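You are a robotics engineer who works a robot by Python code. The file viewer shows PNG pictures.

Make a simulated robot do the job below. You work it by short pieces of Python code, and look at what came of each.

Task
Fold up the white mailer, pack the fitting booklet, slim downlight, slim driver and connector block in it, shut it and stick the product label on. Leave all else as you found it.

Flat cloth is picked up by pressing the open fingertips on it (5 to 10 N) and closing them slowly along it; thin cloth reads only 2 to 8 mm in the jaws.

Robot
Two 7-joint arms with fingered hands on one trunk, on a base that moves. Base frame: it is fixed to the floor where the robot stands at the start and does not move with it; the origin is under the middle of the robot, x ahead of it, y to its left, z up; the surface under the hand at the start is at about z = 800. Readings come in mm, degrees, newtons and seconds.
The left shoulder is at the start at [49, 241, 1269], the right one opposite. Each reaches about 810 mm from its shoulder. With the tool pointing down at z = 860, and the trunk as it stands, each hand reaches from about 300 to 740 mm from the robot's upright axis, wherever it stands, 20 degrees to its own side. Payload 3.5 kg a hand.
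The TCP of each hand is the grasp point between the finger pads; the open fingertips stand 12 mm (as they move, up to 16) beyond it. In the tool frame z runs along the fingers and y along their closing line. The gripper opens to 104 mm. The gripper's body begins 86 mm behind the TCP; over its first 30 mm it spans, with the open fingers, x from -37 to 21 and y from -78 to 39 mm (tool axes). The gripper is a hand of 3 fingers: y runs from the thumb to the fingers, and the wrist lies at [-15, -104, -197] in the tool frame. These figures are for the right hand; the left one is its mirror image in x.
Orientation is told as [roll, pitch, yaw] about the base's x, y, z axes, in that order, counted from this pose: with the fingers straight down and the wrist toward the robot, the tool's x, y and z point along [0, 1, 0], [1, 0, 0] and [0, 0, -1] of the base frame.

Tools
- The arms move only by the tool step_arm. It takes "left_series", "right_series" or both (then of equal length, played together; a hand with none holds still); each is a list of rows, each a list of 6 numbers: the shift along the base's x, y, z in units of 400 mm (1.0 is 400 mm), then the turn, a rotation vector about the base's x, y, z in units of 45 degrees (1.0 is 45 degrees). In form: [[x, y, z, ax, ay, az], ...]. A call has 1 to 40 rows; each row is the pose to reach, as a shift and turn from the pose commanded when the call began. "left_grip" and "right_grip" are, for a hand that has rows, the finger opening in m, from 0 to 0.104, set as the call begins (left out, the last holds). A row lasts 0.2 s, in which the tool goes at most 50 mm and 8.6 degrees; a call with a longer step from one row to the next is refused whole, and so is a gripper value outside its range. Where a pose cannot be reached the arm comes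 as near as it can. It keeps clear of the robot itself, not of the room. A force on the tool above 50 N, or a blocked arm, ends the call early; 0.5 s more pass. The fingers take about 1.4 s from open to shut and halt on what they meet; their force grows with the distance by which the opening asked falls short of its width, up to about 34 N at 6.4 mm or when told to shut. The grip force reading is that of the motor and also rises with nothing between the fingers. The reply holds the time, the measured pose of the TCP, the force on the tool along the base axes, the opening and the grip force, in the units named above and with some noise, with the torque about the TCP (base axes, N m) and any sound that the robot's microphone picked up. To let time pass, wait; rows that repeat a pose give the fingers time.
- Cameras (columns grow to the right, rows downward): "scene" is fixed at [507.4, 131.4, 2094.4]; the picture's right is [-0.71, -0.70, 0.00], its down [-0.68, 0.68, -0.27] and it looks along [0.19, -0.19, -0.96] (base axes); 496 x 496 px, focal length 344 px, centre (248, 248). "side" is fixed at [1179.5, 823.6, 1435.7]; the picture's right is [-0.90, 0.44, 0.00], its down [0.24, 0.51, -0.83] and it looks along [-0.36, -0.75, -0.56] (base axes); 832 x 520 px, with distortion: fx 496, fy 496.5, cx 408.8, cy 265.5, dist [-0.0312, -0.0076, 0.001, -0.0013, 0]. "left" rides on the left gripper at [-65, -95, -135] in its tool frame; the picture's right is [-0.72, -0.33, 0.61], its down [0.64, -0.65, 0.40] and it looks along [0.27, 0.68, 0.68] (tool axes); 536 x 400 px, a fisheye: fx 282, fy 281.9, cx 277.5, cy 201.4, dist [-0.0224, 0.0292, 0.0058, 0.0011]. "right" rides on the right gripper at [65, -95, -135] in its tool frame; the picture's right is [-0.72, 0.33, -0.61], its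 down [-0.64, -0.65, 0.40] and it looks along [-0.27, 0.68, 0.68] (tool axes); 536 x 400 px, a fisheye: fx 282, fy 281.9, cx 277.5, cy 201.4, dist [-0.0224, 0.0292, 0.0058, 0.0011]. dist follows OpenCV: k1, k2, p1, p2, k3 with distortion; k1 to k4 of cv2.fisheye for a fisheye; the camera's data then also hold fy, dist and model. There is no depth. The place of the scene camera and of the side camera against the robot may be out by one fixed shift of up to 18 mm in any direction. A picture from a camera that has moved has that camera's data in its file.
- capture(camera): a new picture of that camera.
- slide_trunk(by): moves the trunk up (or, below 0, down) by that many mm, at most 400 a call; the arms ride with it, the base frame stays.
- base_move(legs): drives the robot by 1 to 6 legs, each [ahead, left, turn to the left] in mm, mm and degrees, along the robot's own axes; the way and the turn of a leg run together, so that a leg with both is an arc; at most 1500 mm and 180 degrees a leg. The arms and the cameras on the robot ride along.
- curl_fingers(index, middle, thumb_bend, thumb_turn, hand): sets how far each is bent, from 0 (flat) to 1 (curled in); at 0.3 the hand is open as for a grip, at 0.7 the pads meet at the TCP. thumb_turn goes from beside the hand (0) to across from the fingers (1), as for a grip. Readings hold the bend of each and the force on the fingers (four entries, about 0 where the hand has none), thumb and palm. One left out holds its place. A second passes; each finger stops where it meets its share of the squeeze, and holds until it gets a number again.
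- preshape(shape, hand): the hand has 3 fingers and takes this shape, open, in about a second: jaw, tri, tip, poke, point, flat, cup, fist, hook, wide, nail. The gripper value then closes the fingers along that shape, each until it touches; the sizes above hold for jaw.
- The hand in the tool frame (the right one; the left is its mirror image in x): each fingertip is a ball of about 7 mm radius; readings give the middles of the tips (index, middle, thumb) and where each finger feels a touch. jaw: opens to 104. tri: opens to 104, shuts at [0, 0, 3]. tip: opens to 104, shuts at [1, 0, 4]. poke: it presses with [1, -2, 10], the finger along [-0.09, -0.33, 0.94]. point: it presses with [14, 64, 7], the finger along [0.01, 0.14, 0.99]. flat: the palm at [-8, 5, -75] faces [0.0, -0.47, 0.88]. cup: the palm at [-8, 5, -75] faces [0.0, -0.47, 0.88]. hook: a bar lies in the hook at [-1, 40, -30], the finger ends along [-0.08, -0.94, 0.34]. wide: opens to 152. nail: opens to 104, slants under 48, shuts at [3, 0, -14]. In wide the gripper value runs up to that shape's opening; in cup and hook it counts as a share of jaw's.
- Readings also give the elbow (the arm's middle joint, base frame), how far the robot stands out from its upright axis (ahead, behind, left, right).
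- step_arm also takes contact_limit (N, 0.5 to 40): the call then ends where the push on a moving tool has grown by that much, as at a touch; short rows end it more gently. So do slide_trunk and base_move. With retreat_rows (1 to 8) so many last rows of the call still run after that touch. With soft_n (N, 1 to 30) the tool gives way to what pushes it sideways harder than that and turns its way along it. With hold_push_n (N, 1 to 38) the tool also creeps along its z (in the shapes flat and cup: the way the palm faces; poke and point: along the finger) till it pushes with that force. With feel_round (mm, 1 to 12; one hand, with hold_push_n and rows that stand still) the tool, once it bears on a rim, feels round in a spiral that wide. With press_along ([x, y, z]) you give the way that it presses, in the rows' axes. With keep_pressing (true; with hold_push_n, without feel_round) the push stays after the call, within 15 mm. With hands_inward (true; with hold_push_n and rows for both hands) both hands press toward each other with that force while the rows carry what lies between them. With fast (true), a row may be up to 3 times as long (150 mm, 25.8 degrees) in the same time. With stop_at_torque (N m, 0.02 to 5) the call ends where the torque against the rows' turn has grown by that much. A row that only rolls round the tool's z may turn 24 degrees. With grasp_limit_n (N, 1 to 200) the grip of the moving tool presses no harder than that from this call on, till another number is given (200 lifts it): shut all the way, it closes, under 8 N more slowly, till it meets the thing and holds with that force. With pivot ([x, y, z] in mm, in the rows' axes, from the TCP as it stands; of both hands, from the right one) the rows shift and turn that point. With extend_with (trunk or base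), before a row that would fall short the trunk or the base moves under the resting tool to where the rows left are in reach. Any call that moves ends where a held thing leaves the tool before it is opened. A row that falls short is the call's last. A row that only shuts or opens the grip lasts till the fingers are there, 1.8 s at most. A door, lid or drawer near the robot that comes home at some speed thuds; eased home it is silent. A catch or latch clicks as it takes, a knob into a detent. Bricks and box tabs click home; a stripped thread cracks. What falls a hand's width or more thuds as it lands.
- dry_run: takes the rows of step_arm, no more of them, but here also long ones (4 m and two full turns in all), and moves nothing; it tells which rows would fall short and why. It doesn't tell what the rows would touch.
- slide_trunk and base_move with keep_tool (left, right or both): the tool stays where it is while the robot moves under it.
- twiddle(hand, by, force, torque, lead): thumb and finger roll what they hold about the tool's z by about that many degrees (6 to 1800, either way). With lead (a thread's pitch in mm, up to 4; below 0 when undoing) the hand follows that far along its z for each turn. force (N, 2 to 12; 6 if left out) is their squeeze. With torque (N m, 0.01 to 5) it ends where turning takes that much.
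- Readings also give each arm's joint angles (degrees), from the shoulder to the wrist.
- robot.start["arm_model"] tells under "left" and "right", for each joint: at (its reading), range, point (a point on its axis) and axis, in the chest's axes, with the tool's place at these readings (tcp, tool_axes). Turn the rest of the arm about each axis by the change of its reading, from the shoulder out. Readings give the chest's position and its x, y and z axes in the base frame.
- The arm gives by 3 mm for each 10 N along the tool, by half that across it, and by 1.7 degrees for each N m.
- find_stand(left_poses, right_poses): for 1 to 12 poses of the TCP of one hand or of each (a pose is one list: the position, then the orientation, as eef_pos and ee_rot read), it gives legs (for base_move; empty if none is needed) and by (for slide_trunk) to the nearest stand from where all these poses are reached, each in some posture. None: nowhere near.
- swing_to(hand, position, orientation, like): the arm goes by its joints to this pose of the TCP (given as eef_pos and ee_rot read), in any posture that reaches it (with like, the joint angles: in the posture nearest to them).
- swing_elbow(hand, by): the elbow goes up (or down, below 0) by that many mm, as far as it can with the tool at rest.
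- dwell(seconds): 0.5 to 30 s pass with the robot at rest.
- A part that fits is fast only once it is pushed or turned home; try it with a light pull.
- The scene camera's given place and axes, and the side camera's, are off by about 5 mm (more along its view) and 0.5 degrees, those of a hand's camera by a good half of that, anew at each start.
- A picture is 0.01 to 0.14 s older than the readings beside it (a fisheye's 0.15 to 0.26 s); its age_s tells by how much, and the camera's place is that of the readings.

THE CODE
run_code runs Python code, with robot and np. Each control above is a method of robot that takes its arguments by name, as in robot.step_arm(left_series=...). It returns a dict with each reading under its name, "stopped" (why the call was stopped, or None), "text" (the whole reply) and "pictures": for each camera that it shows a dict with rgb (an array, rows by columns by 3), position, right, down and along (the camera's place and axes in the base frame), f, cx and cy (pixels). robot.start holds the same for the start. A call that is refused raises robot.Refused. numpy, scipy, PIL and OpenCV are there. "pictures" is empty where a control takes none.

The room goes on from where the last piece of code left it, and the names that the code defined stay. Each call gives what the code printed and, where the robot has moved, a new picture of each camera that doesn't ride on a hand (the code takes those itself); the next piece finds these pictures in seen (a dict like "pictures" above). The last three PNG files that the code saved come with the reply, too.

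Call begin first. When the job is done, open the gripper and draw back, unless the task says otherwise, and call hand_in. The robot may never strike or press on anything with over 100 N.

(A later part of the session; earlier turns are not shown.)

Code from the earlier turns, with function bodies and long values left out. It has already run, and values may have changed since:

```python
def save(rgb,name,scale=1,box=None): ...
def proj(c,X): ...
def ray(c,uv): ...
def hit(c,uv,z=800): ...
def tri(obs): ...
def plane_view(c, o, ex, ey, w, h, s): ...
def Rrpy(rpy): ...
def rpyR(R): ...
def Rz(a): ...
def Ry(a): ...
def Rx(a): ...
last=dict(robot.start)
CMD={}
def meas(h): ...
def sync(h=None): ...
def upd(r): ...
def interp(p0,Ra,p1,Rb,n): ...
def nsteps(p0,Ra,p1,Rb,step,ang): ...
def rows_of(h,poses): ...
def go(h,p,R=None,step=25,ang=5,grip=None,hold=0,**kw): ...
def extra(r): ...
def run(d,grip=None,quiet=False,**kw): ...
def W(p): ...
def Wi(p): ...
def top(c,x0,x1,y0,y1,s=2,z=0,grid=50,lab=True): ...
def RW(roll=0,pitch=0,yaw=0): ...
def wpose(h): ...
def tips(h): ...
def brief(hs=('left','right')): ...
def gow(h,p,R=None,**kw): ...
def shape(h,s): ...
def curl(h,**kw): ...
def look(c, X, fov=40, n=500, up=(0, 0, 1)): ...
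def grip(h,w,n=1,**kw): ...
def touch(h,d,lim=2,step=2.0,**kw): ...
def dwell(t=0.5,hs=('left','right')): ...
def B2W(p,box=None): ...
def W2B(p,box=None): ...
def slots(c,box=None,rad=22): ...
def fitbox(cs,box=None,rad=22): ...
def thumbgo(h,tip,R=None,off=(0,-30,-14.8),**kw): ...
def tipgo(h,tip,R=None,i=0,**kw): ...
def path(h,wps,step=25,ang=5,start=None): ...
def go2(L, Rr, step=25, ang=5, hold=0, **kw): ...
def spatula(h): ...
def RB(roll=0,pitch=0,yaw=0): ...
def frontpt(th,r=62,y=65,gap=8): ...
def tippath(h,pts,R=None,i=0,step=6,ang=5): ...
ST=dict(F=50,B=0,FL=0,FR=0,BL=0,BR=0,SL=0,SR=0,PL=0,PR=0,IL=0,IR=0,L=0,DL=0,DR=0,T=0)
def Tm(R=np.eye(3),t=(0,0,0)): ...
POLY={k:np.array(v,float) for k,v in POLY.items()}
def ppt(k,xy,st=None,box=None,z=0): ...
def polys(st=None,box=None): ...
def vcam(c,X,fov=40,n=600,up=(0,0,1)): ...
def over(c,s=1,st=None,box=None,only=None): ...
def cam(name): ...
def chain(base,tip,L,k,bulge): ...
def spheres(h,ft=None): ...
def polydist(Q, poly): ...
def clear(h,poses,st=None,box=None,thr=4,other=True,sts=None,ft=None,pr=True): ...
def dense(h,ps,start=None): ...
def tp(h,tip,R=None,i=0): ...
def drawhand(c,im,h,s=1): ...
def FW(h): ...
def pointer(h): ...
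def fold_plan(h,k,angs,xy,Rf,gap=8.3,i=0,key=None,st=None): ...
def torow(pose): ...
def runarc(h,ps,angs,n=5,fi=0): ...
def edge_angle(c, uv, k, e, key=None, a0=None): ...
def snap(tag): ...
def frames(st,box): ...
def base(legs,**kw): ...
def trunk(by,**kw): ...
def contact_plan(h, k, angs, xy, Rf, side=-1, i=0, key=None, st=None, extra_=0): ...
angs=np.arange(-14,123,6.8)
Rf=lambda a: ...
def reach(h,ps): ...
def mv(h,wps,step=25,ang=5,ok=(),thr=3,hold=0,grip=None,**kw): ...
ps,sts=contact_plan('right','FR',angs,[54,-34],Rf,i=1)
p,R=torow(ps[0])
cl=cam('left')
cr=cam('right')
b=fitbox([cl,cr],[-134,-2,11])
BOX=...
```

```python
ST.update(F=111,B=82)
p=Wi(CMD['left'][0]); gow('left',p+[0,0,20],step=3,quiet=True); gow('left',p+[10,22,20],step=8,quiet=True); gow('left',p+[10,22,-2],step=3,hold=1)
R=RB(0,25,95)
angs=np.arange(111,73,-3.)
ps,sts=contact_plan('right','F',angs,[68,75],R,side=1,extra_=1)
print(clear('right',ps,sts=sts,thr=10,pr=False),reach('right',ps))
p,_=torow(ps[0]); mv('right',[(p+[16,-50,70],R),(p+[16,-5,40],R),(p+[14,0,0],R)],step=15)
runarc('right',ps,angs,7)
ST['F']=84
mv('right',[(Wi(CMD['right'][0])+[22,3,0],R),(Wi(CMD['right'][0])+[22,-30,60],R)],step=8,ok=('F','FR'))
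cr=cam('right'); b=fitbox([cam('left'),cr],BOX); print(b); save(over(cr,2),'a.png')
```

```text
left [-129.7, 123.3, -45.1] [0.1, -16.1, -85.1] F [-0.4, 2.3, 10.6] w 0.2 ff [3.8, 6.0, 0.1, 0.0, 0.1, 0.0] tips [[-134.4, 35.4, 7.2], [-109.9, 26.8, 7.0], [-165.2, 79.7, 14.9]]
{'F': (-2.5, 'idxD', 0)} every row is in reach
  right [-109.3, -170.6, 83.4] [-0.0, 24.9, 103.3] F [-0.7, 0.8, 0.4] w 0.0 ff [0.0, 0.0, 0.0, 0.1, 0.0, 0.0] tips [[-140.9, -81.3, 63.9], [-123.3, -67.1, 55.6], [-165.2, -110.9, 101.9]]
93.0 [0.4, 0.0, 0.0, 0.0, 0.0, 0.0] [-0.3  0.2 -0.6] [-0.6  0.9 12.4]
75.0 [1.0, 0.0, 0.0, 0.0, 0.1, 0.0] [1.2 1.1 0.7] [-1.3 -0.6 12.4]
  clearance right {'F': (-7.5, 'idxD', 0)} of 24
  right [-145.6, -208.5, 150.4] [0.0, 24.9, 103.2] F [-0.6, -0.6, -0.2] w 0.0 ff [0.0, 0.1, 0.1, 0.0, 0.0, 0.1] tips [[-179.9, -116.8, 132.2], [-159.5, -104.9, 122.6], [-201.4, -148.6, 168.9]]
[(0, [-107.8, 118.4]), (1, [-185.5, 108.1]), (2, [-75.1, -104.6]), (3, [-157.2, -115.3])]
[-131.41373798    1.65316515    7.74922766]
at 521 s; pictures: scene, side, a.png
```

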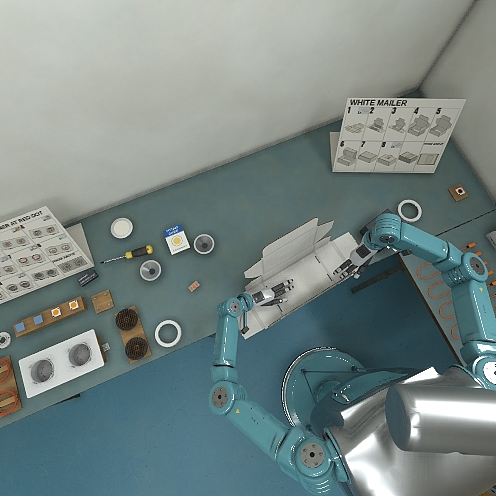

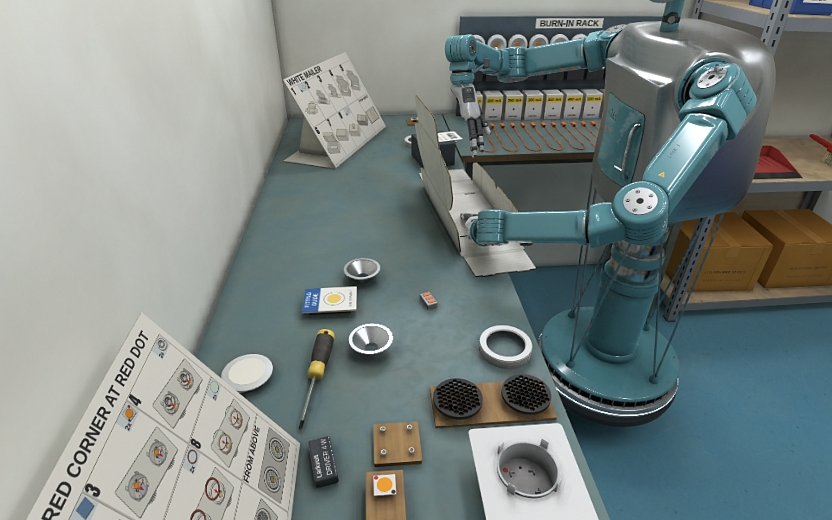

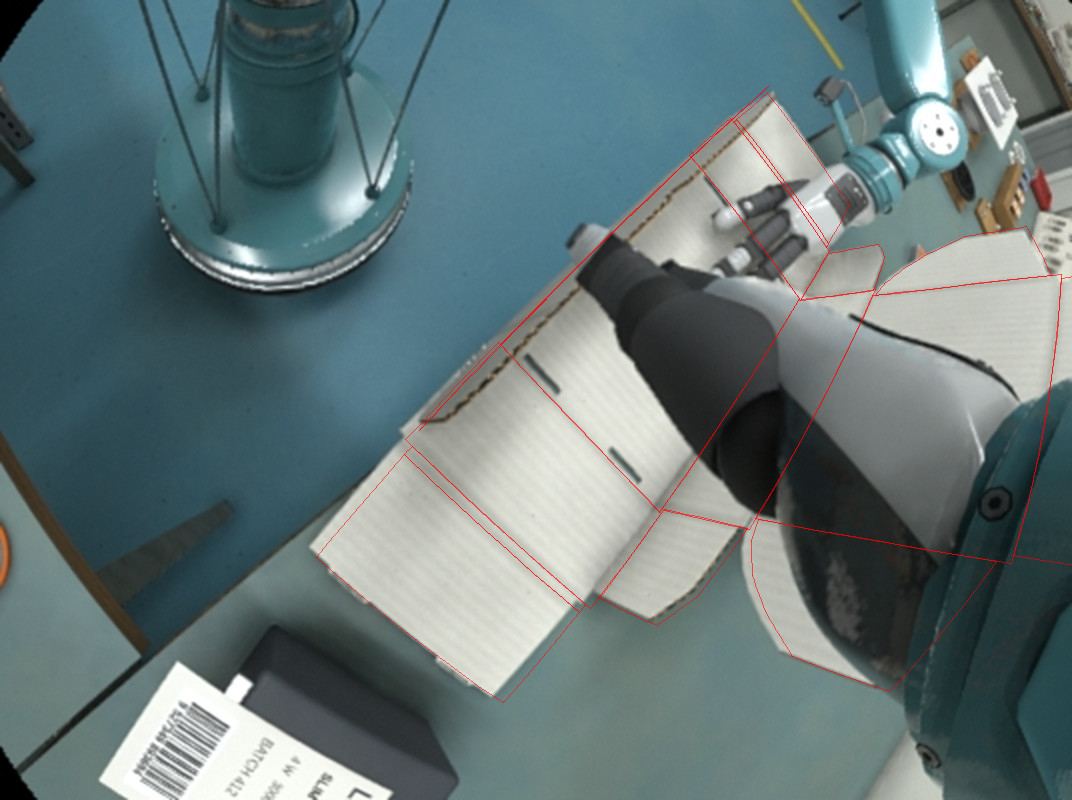

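```python
BOX=b
print(edge_angle(cr,(530/2,338/2),'F',[(78,-100),(78,100)]),edge_angle(cr,(660/2,208/2),'F',[(78,-100),(78,100)]))
ST['F']=97
R=RB(0,25,95)
angs=np.arange(97,67,-3.5)
ps,sts=contact_plan('right','F',angs,[66,75],R,side=1,extra_=0)
p,_=torow(ps[0]); mv('right',[(p+[16,-5,40],R),(p+[14,0,0],R)],step=15)
runarc('right',ps,angs,9); upd(robot.dwell(seconds=2)); print(last['right_finger forces'])
ST['F']=80
mv('right',[(Wi(CMD['right'][0])+[34,3,0],R),(Wi(CMD['right'][0])+[34,-30,60],R)],step=8,ok=('F','FR'))
cr=cam('right'); b=fitbox([cam('left'),cr],BOX); print(b); BOX=b; ST['F']=85; save(over(cr,2),'a.png')
```

```text
94.7 94.4
  right [-133.1, -174.6, 85.5] [0.1, 24.9, 102.9] F [1.1, -0.2, -0.3] w 0.0 ff [0.0, 0.0, 0.0, 0.2, 0.1, 0.1] tips [[-166.9, -82.7, 67.4], [-146.4, -70.9, 57.7], [-188.5, -114.4, 104.1]]
69.0 [1.6, 0.1, 0.1, 0.0, 0.1, 0.0] [ 1.4 -0.3  0.3] [-1.   0.1 13. ]
[0.7, 0.0, 0.1, 0.0, 0.0, 0.0]
  clearance right {'F': (-8.2, 'idxD', 0)} of 28
  right [-145.1, -207.9, 145.1] [0.0, 24.8, 102.7] F [-0.7, -0.2, 0.7] w 0.0 ff [0.0, 0.0, 0.1, 0.0, 0.0, 0.0] tips [[-176.2, -120.6, 123.2], [-158.0, -104.2, 117.5], [-200.3, -147.6, 163.8]]
[(0, [-108.8, 118.5]), (1, [-185.5, 108.0]), (1, [-184.9, 105.4]), (2, [-74.7, -106.5]), (3, [-157.5, -117.2])]
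[-131.28397812    0.70984632    7.66712436]
at 530 s; pictures: scene, side, a.png
```

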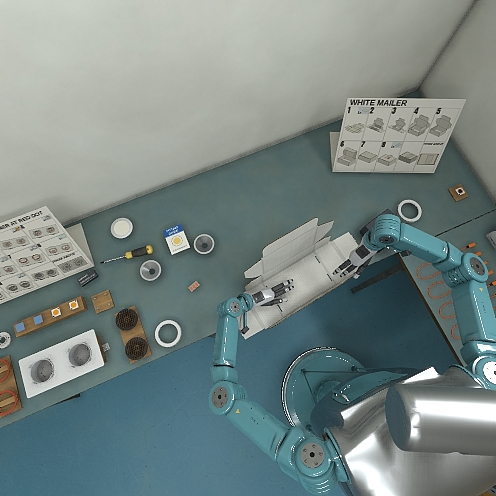

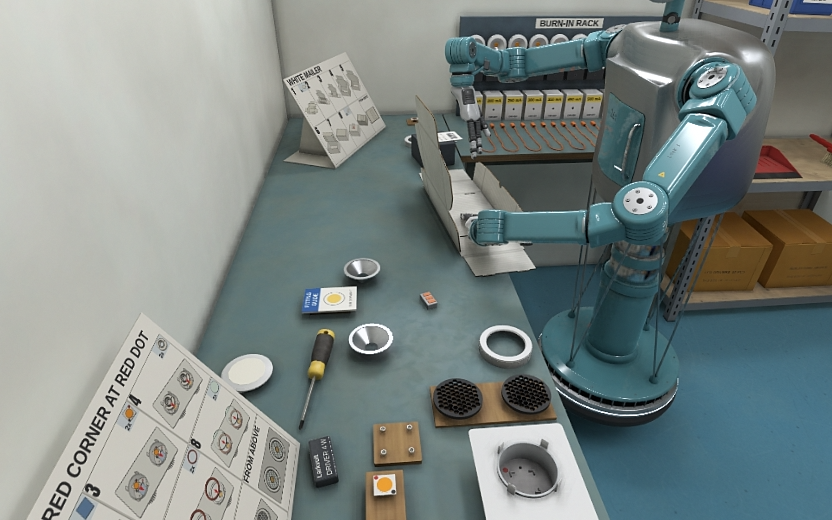

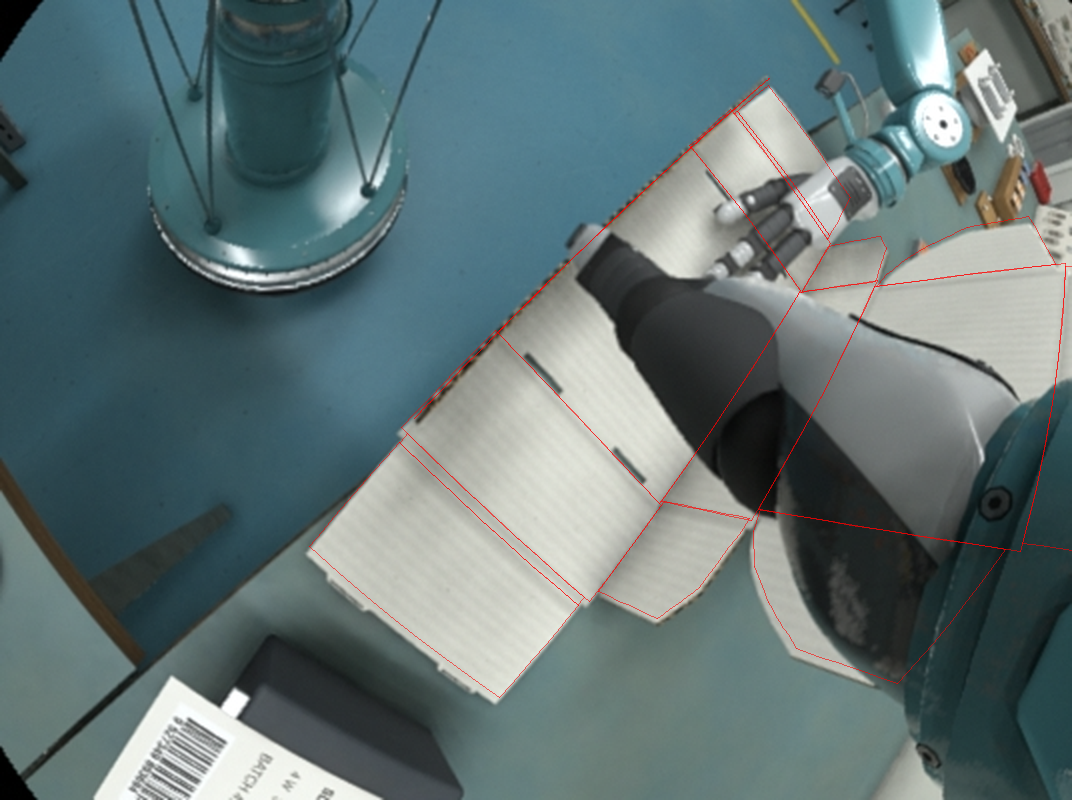

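```python
def runarc(h,ps,angs,n=5,fmax=None):
    oh='left' if h=='right' else 'right'; out=[]
    for i in range(0,len(ps),n):
        r=run({h:ps[i:i+n]},quiet=True); f=max(last[h+'_finger forces'])
        out.append('%.0f:%.1f'%(angs[min(i+n,len(angs))-1],f))
        if r['stopped'] or (fmax and f>fmax):
            print(' '.join(out),'ABORT',last[h+'_finger forces'],FW(h),FW(oh)); return False
    print(' '.join(out),FW(h),FW(oh)); return True
angs=np.arange(-14,123,6.8)
Rf=lambda a: RB(0,5,np.interp(a,[0,90],[50,88]))
ps,sts=contact_plan('right','FR',angs,[56,-17],Rf,i=1)
print(clear('right',ps,sts=sts,thr=10,pr=False),reach('right',ps))
p,R=torow(ps[0]); mv('right',[(Wi(CMD['right'][0])+[-80,-30,0],None),(p+[-10,-10,80],R),(p,R)],step=20)
ok=runarc('right',ps[1:],angs[1:],2,2.6)
if ok:
    upd(robot.dwell(seconds=2))
    run({'right':ps[::-1][1:8]},quiet=True)
    ST['FR']=90
    gow('right',Wi(CMD['right'][0])+[0,-25,50],step=15)
cr=cam('right'); save(over(cr,2),'a.png')
```

```text
{'FR': (-0.0, 'idxD', 20), 'SR': (8.5, 'midD', 3)} every row is in reach
  right [-274.1, -262.4, 9.0] [0.1, 5.1, 57.7] F [-0.2, 0.2, -0.6] w 0.0 ff [0.0, 0.0, 0.0, 0.0, 0.0, 0.0] tips [[-232.9, -177.0, 20.7], [-208.1, -177.3, 18.1], [-276.0, -189.6, 50.6]]
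-0:0.1 13:0.8 27:1.2 40:1.1 54:1.0 68:1.0 81:0.6 95:0.9 108:0.9 122:1.8 [ 0.5 -2.1  0.5] [-2.2 -1.1 11.9]
  right [-150.8, -268.6, 65.0] [0.1, 4.7, 89.1] F [-0.8, 0.0, 0.3] w 0.0 ff [0.0, 0.0, 0.0, 0.0, 0.0, 0.1] tips [[-161.2, -171.1, 82.3], [-138.6, -161.3, 75.6], [-190.3, -207.7, 107.0]]
at 550 s; pictures: scene, side, a.png
```

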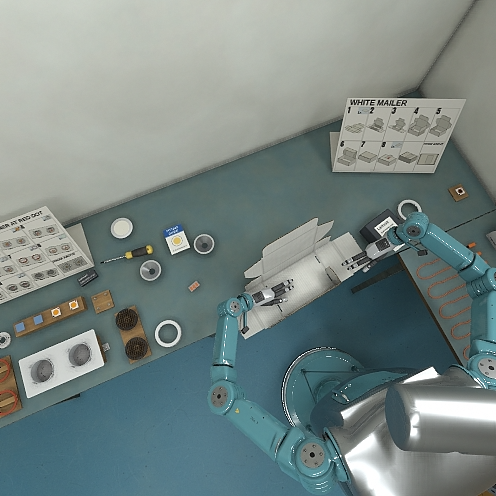

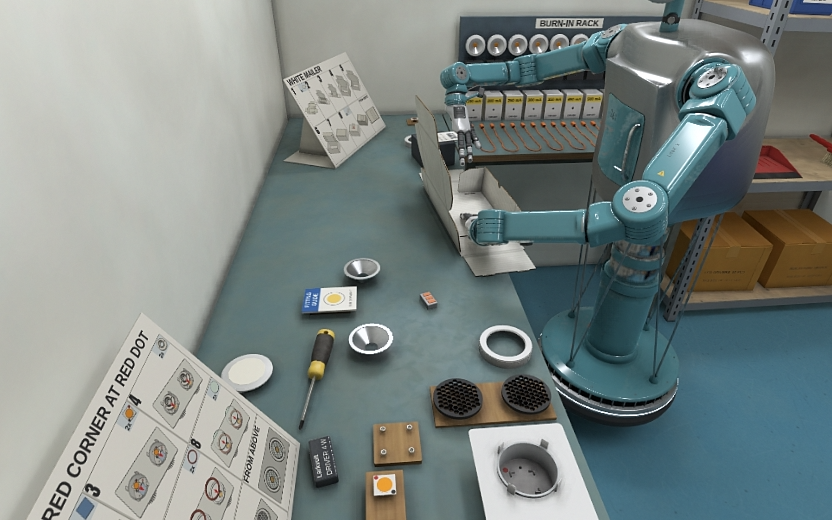

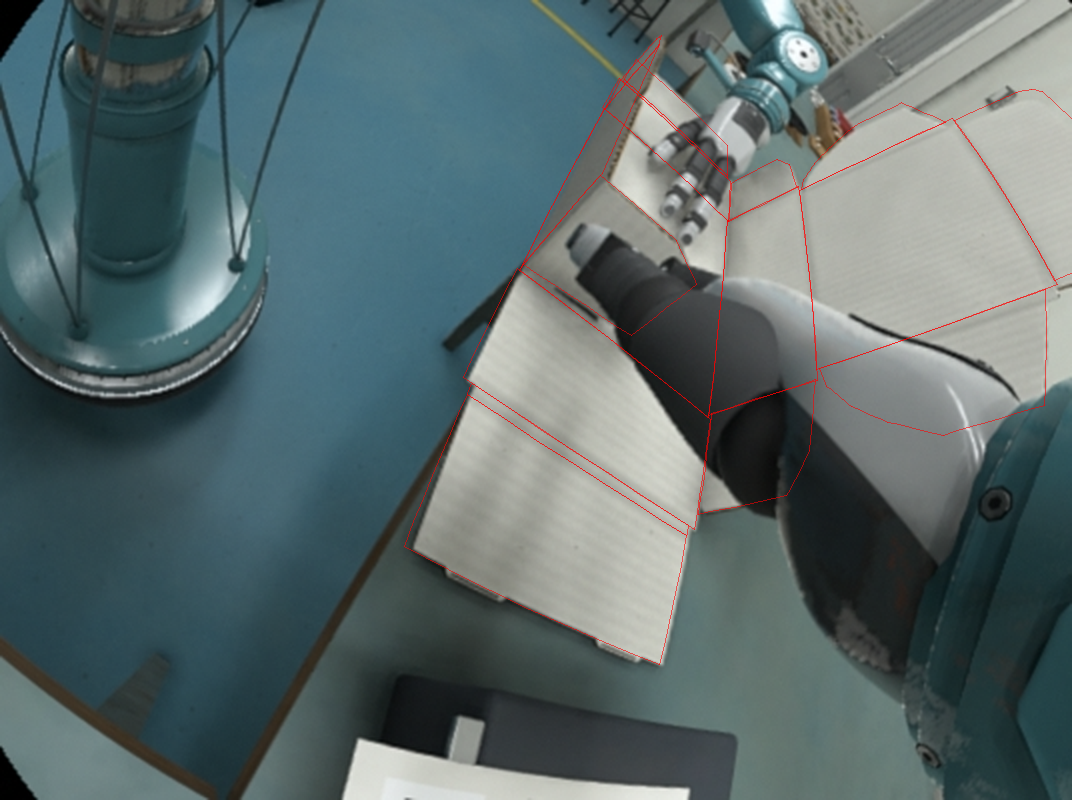

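```python
ST['FR']=93
angs=np.arange(-16,121,6.8)
for y0,pit in ((85,5),(75,5),(70,15)):
    Rf=lambda a: RB(0,pit,np.interp(a,[0,90],[y0,85]))
    ps,sts=contact_plan('right','BR',angs,[56,17],Rf,i=0)
    print(y0,pit,clear('right',ps,sts=sts,thr=8,pr=False),reach('right',ps))
```

```text
85 5 {'BR': (-9.6, 'idxM', 0), 'table': (1.4, 'midD', 0), 'SR': (5.0, 'midD', 7)} right hand would fall short: row 1, 2, 3, 4, 5, 6, 7 (row 1: the arm is stretched; short by 45.0 mm and 1.0 degrees; another posture of the arm reaches the last pose; with extend_with the robot looks for a place from which the rows are in reach)
75 5 {'BR': (-9.4, 'idxM', 1), 'table': (1.4, 'midD', 0), 'SR': (5.2, 'midD', 7)} right hand would fall short: row 1, 2, 3 (row 1: the arm is stretched; short by 16.0 mm and 1.0 degrees; another posture of the arm reaches the last pose; with extend_with the robot looks for a place from which the rows are in reach)
70 15 {'BR': (-9.7, 'idxM', 0), 'table': (-0.3, 'midD', 0), 'SR': (3.5, 'midD', 7)} every row is in reach
at 550 s; pictures: scene, side
```

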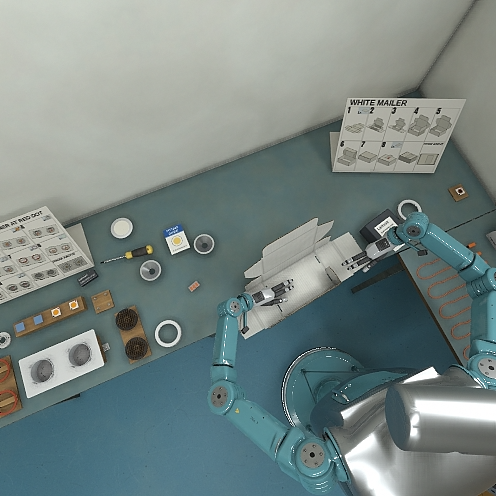

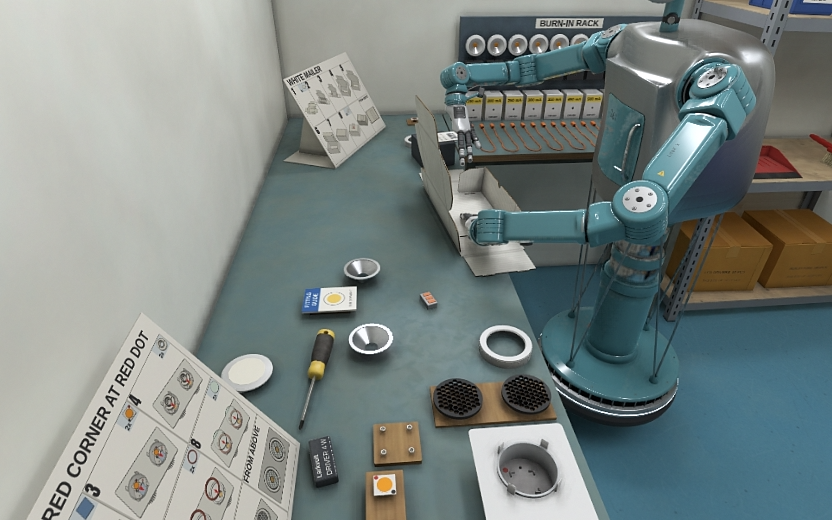

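```python
def contact_plan(h,k,angs,xy,Rf,side=-1,i=0,key=None,st=None,extra_=0,sts=None,parts=('idx','mid')):
    if sts is None: sts=[dict(ST if st is None else st,**{key or k:a}) for a in angs]
    ps=[]; nm,C,r=spheres(h); m=np.array([n.startswith(parts) for n in nm]); C=C[m]; r=r[m]
    for a,s in zip(angs,sts):
        R=Rf(a) if callable(Rf) else Rf; q=xy(a) if callable(xy) else xy
        M=frames(s,BOX)[k]; n=M[:3,2]*side
        p,_=tp(h,ppt(k,q,s),R,i); Q=(Wi(W(p)+C@R.T)-M[:3,3])@M[:3,:3]
        for d in np.arange(45,-10,-0.5):
            if (polydist(Q+[0,0,side*d],POLY[k])-r-1.3).min()<0: break
        ps.append((W(p+n*(d+extra_)),R))
    return ps,sts
angs=np.arange(-12,121,6.6)
Rf=lambda a: RB(0,12,np.interp(a,[0,90],[70,85]))
ps,sts=contact_plan('right','BR',angs,[54,25],Rf,i=0)
print(clear('right',ps,sts=sts,thr=8,pr=False),reach('right',ps))
p,R=torow(ps[0]); mv('right',[(Wi(CMD['right'][0])+[20,-70,20],None),(p+[5,-50,50],R),(p+[5,-40,15],R),(p,R)],step=20)
ok=runarc('right',ps[1:],angs[1:],2,2.6)
if ok:
    upd(robot.dwell(seconds=2))
    run({'right':ps[::-1][1:8]},quiet=True)
    ST['BR']=90
    gow('right',Wi(CMD['right'][0])+[-50,-45,70],step=15)
cr=cam('right'); save(over(cr,2),'a.png')
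```

```text
{'BR': (-0.5, 'idxM', 6), 'table': (6.4, 'midD', 0)} right hand would fall short: row 1 (row 1: the arm is stretched; short by 7.0 mm and 1.0 degrees; another posture of the arm reaches the last pose; with extend_with the robot looks for a place from which the rows are in reach)
  clearance right {'BR': (-2.7, 'thD', 64)} of 65
Traceback (most recent call last):
  File "code63", line 17, in <module>
    p,R=torow(ps[0]); mv('right',[(Wi(CMD['right'][0])+[20,-70,20],None),(p+[5,-50,50],R),(p+[5,-40,15],R),(p,R)],step=20)
                      ~~^^^^^^^^^^^^^^^^^^^^^^^^^^^^^^^^^^^^^^^^^^^^^^^^^^^^^^^^^^^^^^^^^^^^^^^^^^^^^^^^^^^^^^^^^^^^^^^^^^
  File "code55", line 9, in mv
    if bad: raise Exception('would touch %s'%bad)
            ^^^^^^^^^^^^^^^^^^^^^^^^^^^^^^^^^^^^^
Exception: would touch {'BR': (-2.7, 'thD', 64)}
at 550 s; pictures: scene, side
```

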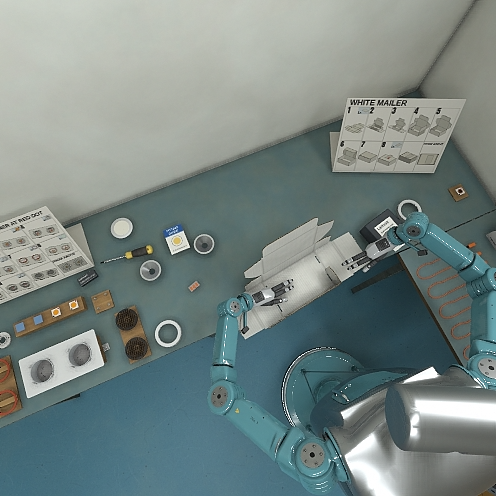

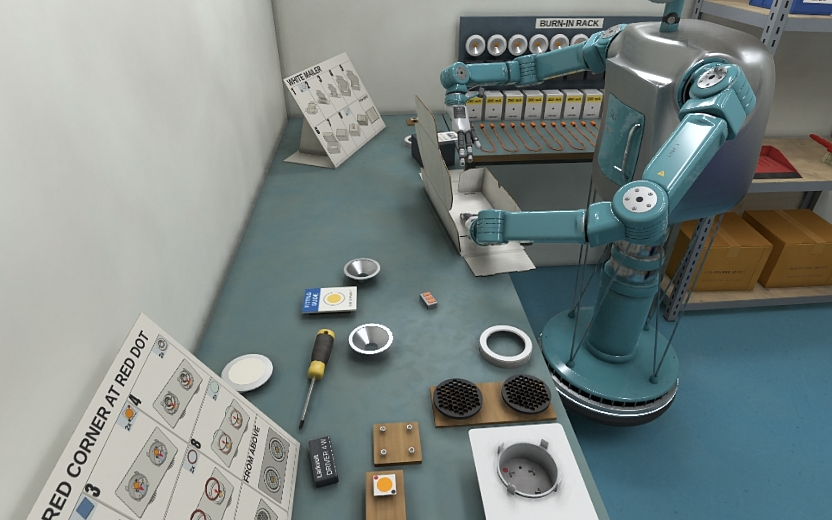

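```python
angs=np.arange(-6,121,6.3)
Rf=lambda a: RB(0,np.interp(a,[0,60],[6,10]),np.interp(a,[0,90],[66,85]))
ps,sts=contact_plan('right','BR',angs,lambda a:[np.interp(a,[0,50],[61,54]),25],Rf,i=0)
print(clear('right',ps,sts=sts,thr=8,pr=False),reach('right',ps))
p,R=torow(ps[0]); mv('right',[(Wi(CMD['right'][0])+[20,-70,20],None),(p+[-5,-50,50],R),(p+[0,-35,10],R),(p,R)],step=20,thr=1)
ok=runarc('right',ps[1:],angs[1:],2,2.6)
if ok:
    upd(robot.dwell(seconds=2))
    run({'right':ps[::-1][1:8]},quiet=True)
    ST['BR']=90
    gow('right',Wi(CMD['right'][0])+[-50,-45,70],step=15)
cr=cam('right'); save(over(cr,2),'a.png')
```

```text
{'BR': (-0.5, 'midD', 13)} every row is in reach
  right [-17.5, -253.8, 8.4] [-0.1, 5.8, 73.9] F [0.4, -0.0, -0.3] w 0.0 ff [0.0, 0.2, 0.1, 0.0, 0.0, 0.0] tips [[-2.0, -156.7, 23.8], [22.4, -153.3, 17.0], [-39.6, -183.8, 49.1]]
7:0.3 19:0.9 32:1.1 44:1.3 57:1.2 70:1.0 82:1.4 95:1.4 107:1.4 120:1.4 [ 0.2 -1.1  0.5] [-1.   2.6 12.5]
  right [-122.3, -273.0, 93.4] [-0.3, 10.1, 89.3] F [0.7, -0.4, 0.2] w 0.1 ff [0.0, 0.1, 0.0, 0.1, 0.0, 0.0] tips [[-133.5, -172.2, 101.1], [-110.0, -165.2, 93.3], [-162.4, -208.6, 129.2]]
at 570 s; pictures: scene, side, a.png
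```

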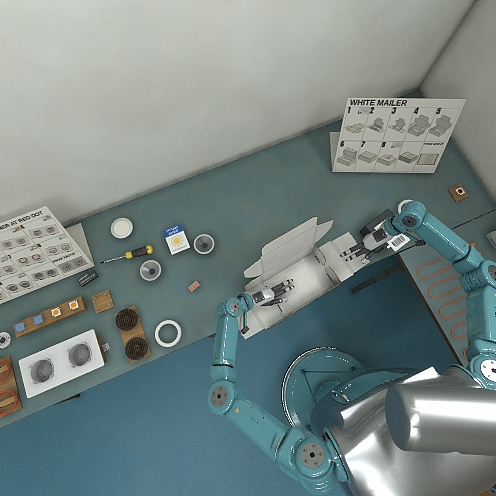

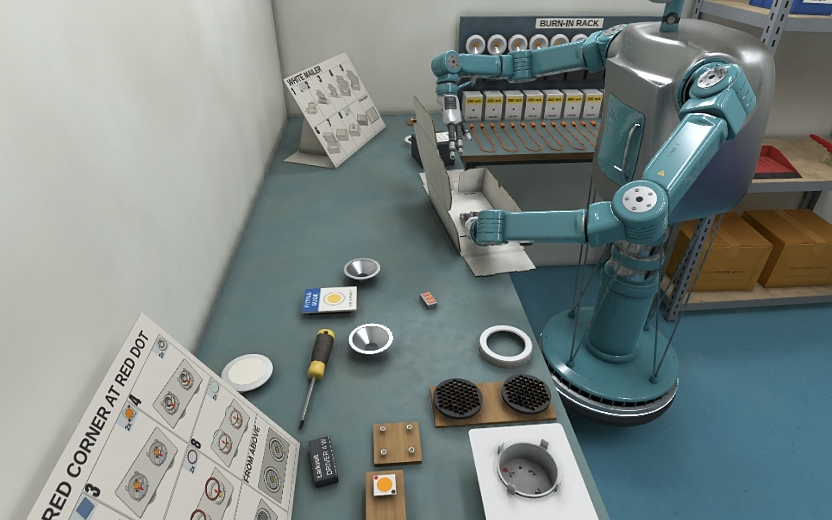

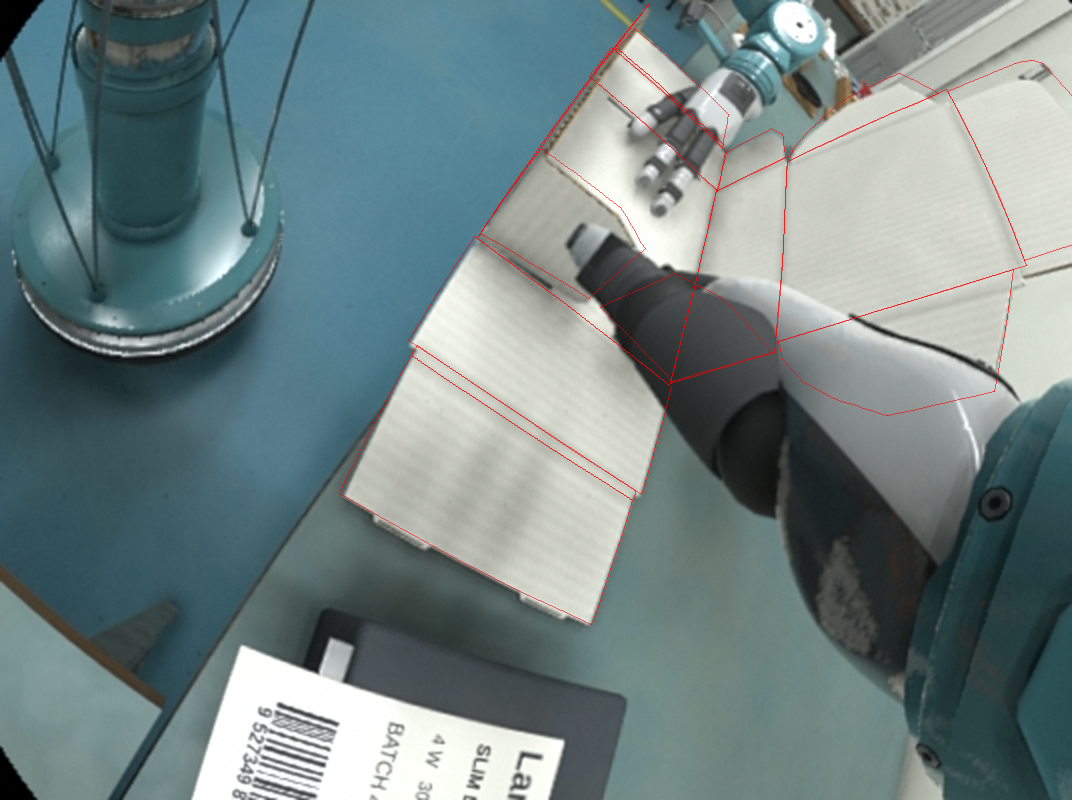

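```python
ST.update(FR=96,BR=92,B=80)
p=Wi(CMD['left'][0]); gow('left',p+[0,0,25],step=4,quiet=True)
mv('left',[(p+[-15,110,70],None),(p+[-50,170,150],RB(0,5,-70))])
shape('right','jaw'); grip('right',70,2); print(last['right_fingertips'])
Rh=RB(0,0,85)
mv('right',[(B2W([-5,-120,120]),Rh),(B2W([-3,-30,110]),Rh),(B2W([-3,-30,20]),Rh)],step=20)
gow('right',B2W([-3,-30,2]),step=2,hold=1)
cl=cam('left');cr=cam('right'); b=fitbox([cl,cr],BOX); print(b)
if b is not None: BOX=b
save(over(cl,2),'a.png')
```

```text
clearance left {'floor': (-0.5, 'midD', 0), 'table': (2.3, 'midD', 0)} of 49
  left [-179.5, 296.5, 99.1] [-0.0, 4.9, -62.5] F [-0.4, -0.4, -0.3] w 95.9 ff [0.0, 0.1, 0.0, 0.1, 0.0, 0.1] tips [[-144.2, 204.5, 115.3], [-120.0, 207.0, 108.7], [-186.8, 225.9, 140.7]]
[[6.1, 42.1, 4.1], [-11.3, 42.5, 4.1], [0.4, -43.4, 2.6]]
  right [-132.4, -28.6, 22.0] [0.1, 0.0, 92.6] F [-0.1, 0.1, 0.0] w 69.4 ff [0.0, 0.0, 0.0, 0.0, 0.0, 0.0] tips [[-140.5, 13.2, 17.9], [-123.1, 14.4, 17.9], [-130.9, -71.9, 19.4]]
  right [-131.0, -28.5, 14.5] [-0.3, -0.5, 92.6] F [-4.3, -3.4, 23.3] w 69.9 ff [0.0, 12.0, 0.0, 0.0, 11.3, 0.0] tips [[-138.9, 13.3, 10.7], [-121.0, 11.7, 11.5], [-130.2, -72.9, 11.3]]
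[(0, [-104.3, 120.1]), (1, [-185.9, 109.8]), (1, [-186.8, 110.3])]
[-132.0850519     4.88906623    6.98866109]
at 584 s; pictures: scene, side, a.png
```

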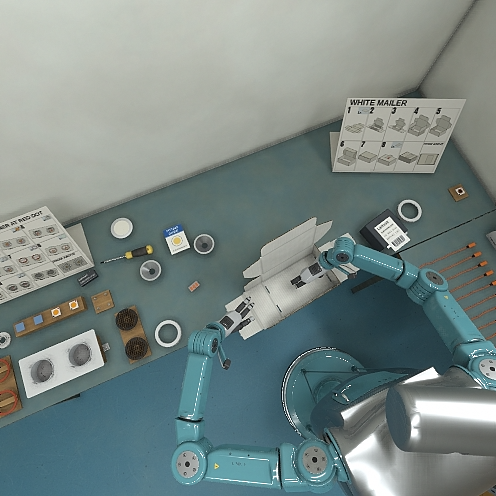

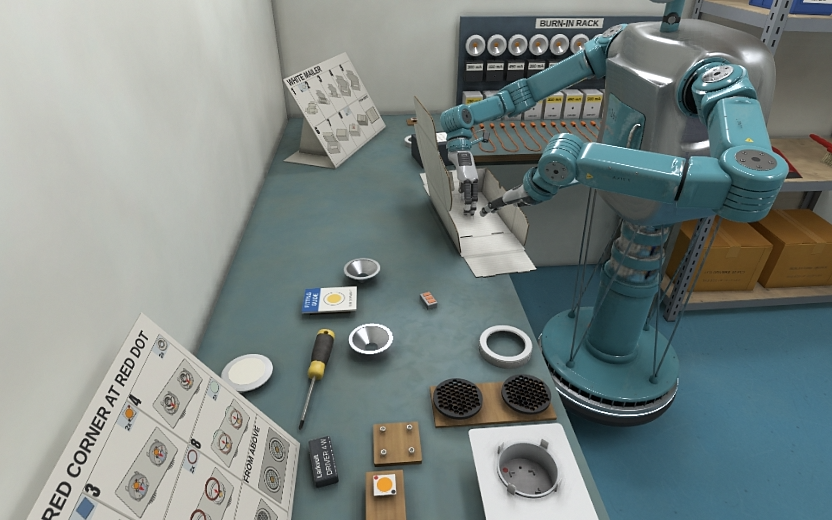

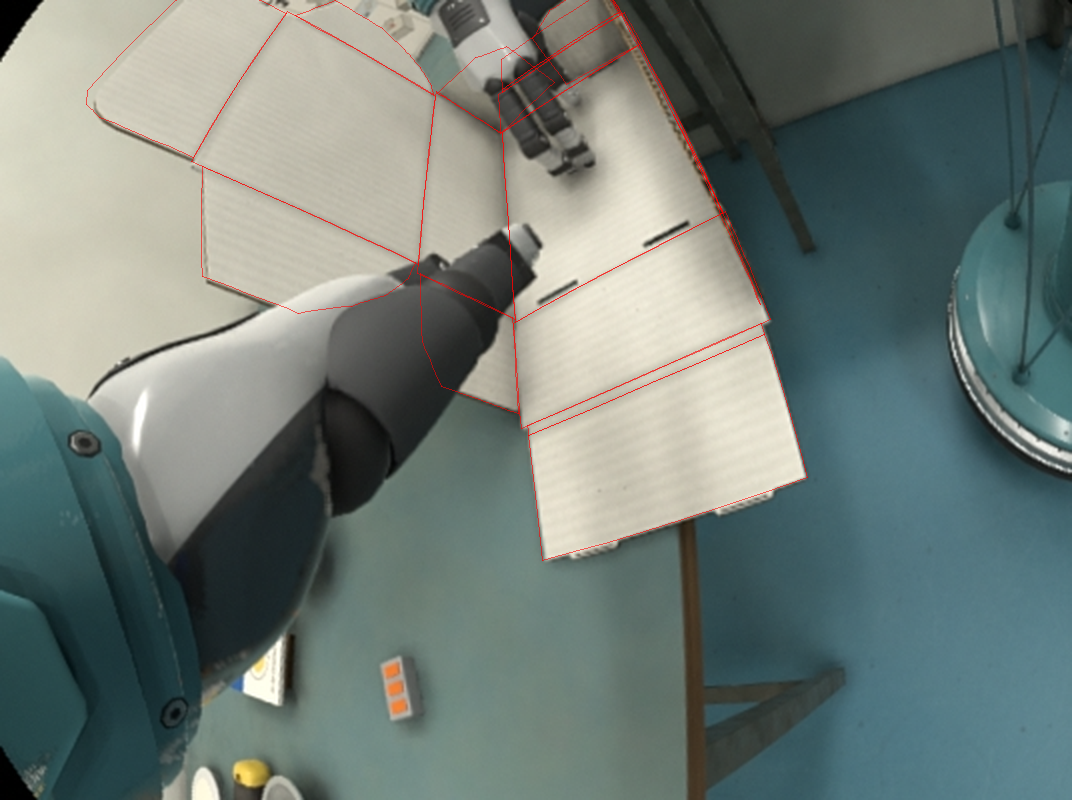

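```python
ST.update(F=87,B=79)
angs=np.arange(-6,119,6.2)
Rf=lambda a: RB(0,np.interp(a,[0,60],[6,10]),np.interp(a,[0,90],[-72,-85]))
ps,sts=contact_plan('left','BL',angs,lambda a:[np.interp(a,[0,50],[61,54]),-25],Rf,i=0)
print(clear('left',ps,sts=sts,thr=8,pr=False),reach('left',ps))
p,R=torow(ps[0]); mv('left',[(p+[-5,50,70],R),(p+[0,35,10],R),(p,R)],step=20,thr=1)
ok=runarc('left',ps[1:],angs[1:],2,2.6)
if ok:
    upd(robot.dwell(seconds=2))
    run({'left':ps[::-1][1:8]},quiet=True)
    ST['BL']=90
    angs=np.arange(-14,118,6.55)
    Rf=lambda a: RB(0,5,np.interp(a,[0,90],[-62,-88]))
    ps,sts=contact_plan('left','FL',angs,[56,17],Rf,i=1)
    print(clear('left',ps,sts=sts,thr=8,pr=False),reach('left',ps))
    p,R=torow(ps[0]); mv('left',[(Wi(CMD['left'][0])+[-30,70,60],None),(p+[-10,50,80],R),(p+[-5,20,10],R),(p,R)],step=20)
    ok=runarc('left',ps[1:],angs[1:],2,2.6)
    if ok:
        upd(robot.dwell(seconds=2)); run({'left':ps[::-1][1:8]},quiet=True); ST['FL']=90
        gow('left',Wi(CMD['left'][0])+[-20,60,90],step=15)
save(over(cam('left'),2),'a.png')
```

```text
{'BL': (-0.5, 'midD', 16), 'table': (7.6, 'midD', 0)} every row is in reach
  left [-78.1, 283.5, 5.7] [0.1, 6.0, -65.1] F [0.8, 0.1, -0.4] w 95.9 ff [0.1, 0.0, 0.0, 0.0, 0.0, 0.0] tips [[-46.9, 189.6, 20.0], [-22.6, 191.2, 13.3], [-88.3, 212.5, 46.1]]
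6:0.5 19:0.6 31:1.2 44:1.1 56:1.4 68:1.1 81:2.0 93:1.5 106:1.5 118:1.3 [-1.1  1.   1.4] [-0.1 -1.7 21.2]
{'FL': (-0.3, 'midD', 18)} every row is in reach
  left [-320.7, 243.4, 6.8] [0.0, 5.0, -55.0] F [0.4, -0.0, 0.3] w 0.0 ff [0.0, 0.0, 0.1, 0.1, 0.0, 0.0] tips [[-274.7, 156.7, 22.9], [-249.5, 161.8, 17.1], [-318.7, 172.4, 48.3]]
-1:0.1 12:0.3 25:0.6 38:0.6 52:0.7 65:0.8 78:0.8 91:0.9 104:0.6 117:1.7 [0.3 2.2 0.4] [ 0.1 -1.7 20.8]
  left [-232.4, 302.6, 101.4] [0.0, 5.1, -75.8] F [0.2, 0.2, 0.9] w 0.0 ff [0.0, 0.0, 0.1, 0.0, 0.0, 0.0] tips [[-219.1, 204.1, 117.4], [-195.1, 201.2, 112.0], [-255.7, 235.4, 142.8]]
at 621 s; pictures: scene, side, a.png
```

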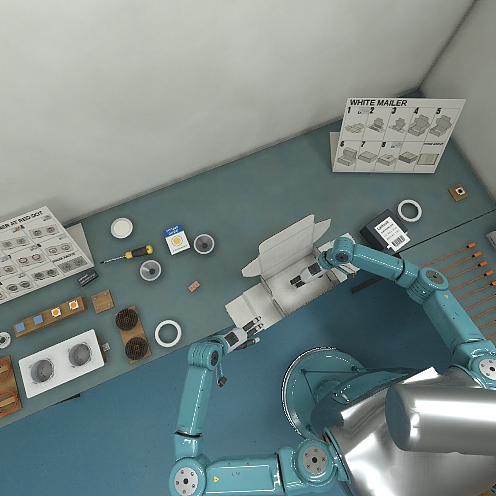

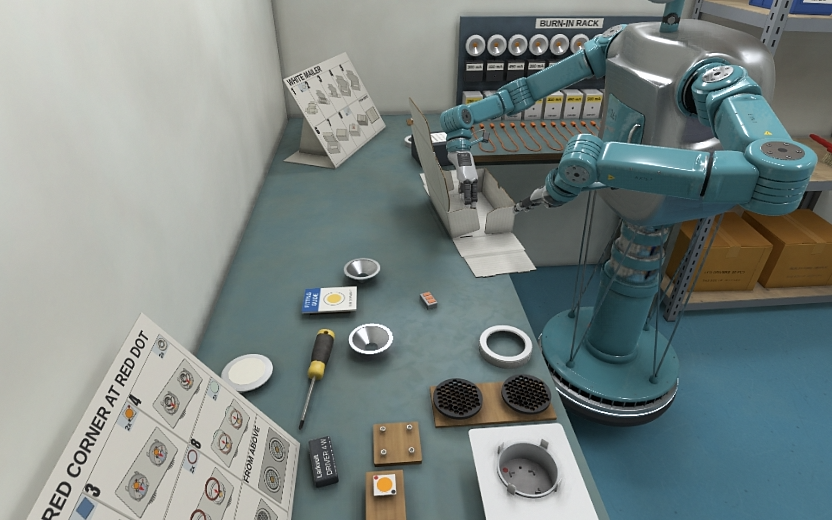

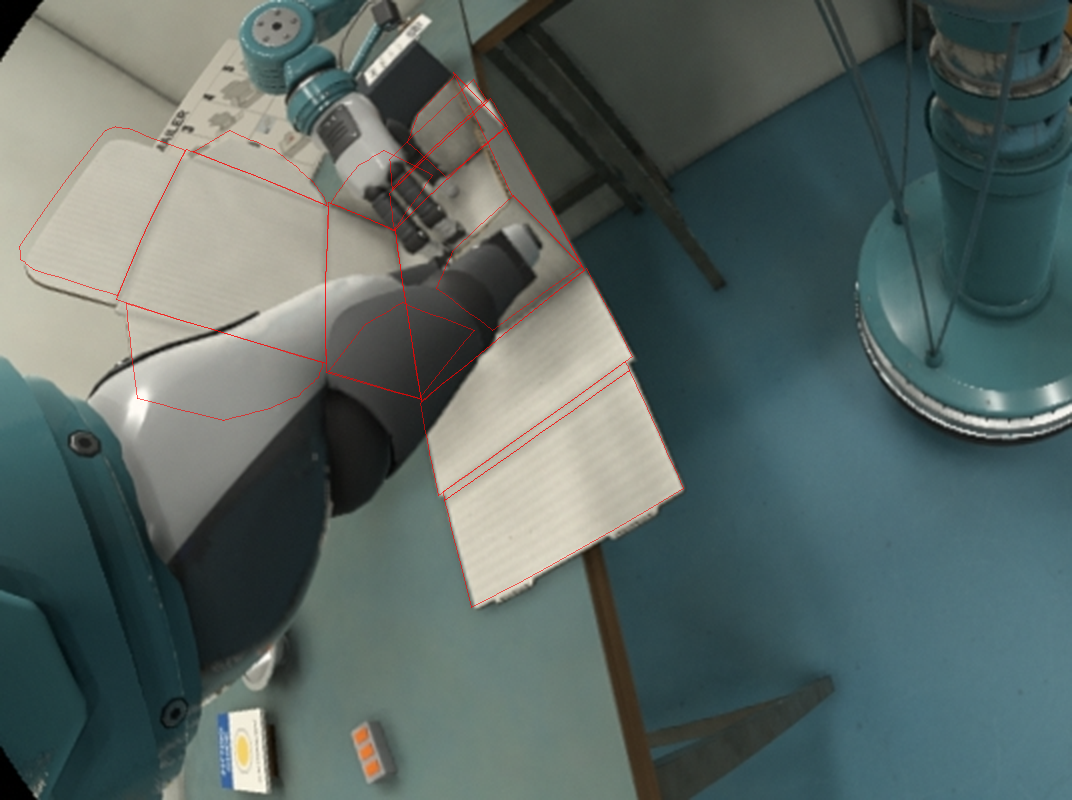

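```python
ST['B']=76
cs=cam('side');cr=cam('right')
save(np.hstack([over(vcam(cs,[-110,40,100],28,750)),vcam(cs,[-130,100,50],14,750)['rgb']]),'a.png'); save(over(cr,1.6),'b.png')
```

```text
at 621 s; pictures: a.png, b.png
```

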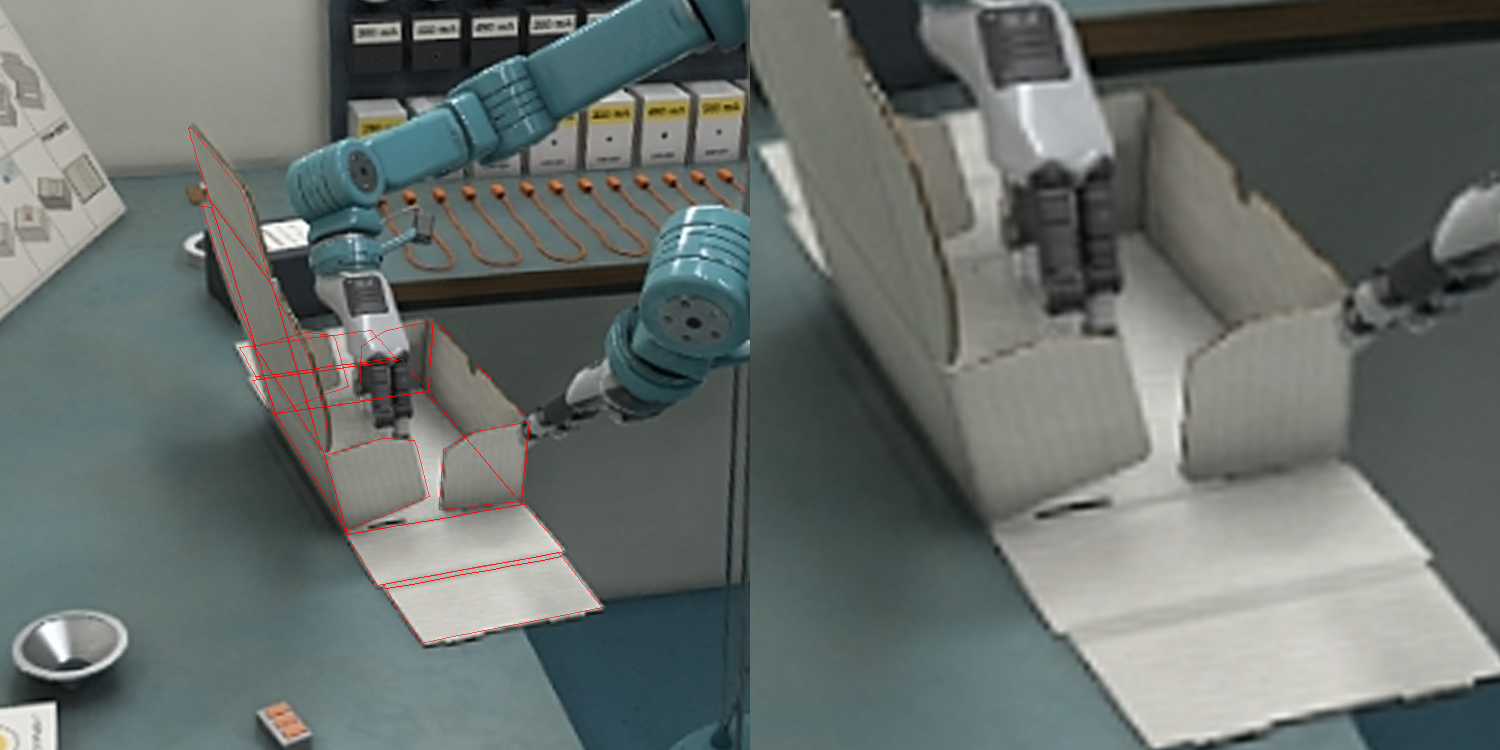

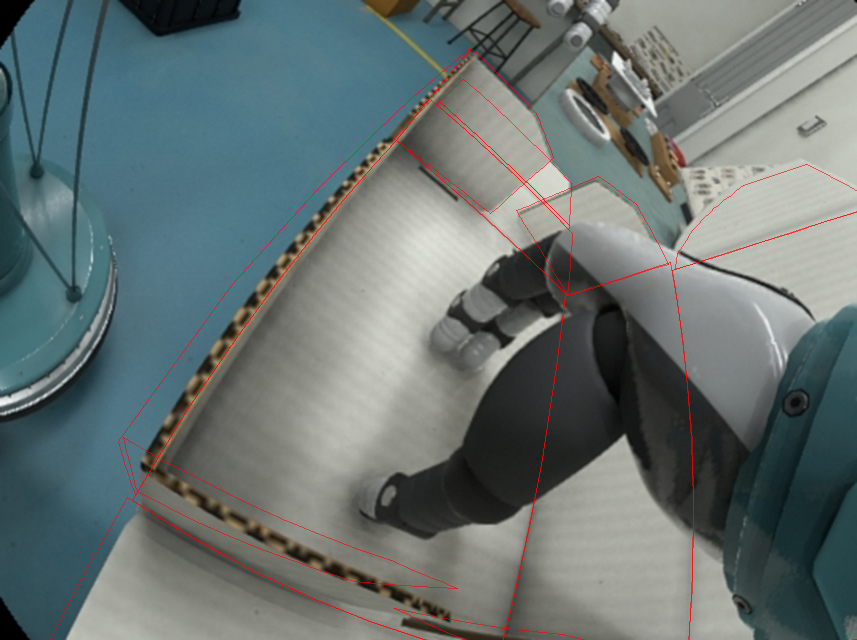

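```python
ST['F']=88
def sidestates(k,seq): return [dict(ST,**{'S'+k:s,'P'+k:f/2,'I'+k:f/2}) for s,f in seq]
seq=[(s,np.interp(s,[0,40],[0,10])) for s in np.arange(-4,91,4.7)]+[(90,f) for f in np.arange(17,141,7.2)]
sts=sidestates('L',seq); tt=np.array([s+f for s,f in seq])
Rf=lambda t: RB(0,np.interp(t,[10,100,170,230],[-25,0,0,25]),np.interp(t,[10,100],[-35,-80]))
xy=lambda t:[np.interp(t,[150,230],[54,58]),np.interp(t,[20,90],[48,15])]
print(ppt('IL',xy(0)))
ps,sts=contact_plan('left','IL',tt,xy,Rf,i=0,sts=sts)
for i in range(0,len(ps),5): print(np.round(seq[i]),clear('left',ps[i:i+1],sts=sts[i:i+1],thr=10,pr=False))
print(clear('right',[meas('right')]*len(ps),sts=sts,thr=10,pr=False,other=False))
print(reach('left',ps))
```

```text
[-210.9010247   253.34526444    1.5       ]
[-4.  0.] {'IL': (-0.1, 'idxM', 0)}
[20.  5.] {'IL': (-0.4, 'idxM', 0)}
[43. 10.] {'IL': (-0.3, 'idxD', 0)}
[66. 10.] {'IL': (-0.3, 'idxD', 0)}
[90. 10.] {'IL': (-0.2, 'midD', 0)}
[90. 46.] {'IL': (-0.2, 'midD', 0)}
[90. 82.] {'IL': (-0.2, 'midD', 0)}
[ 90. 118.] {'IL': (-0.3, 'midD', 0), 'otherhand': (6.9, 'midD', 0)}
{'floor': (1.0, 'thD', 38), 'table': (3.8, 'thD', 38), 'IL': (6.6, 'midP', 34)}
every row is in reach
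at 621 s; pictures: scene, side
```

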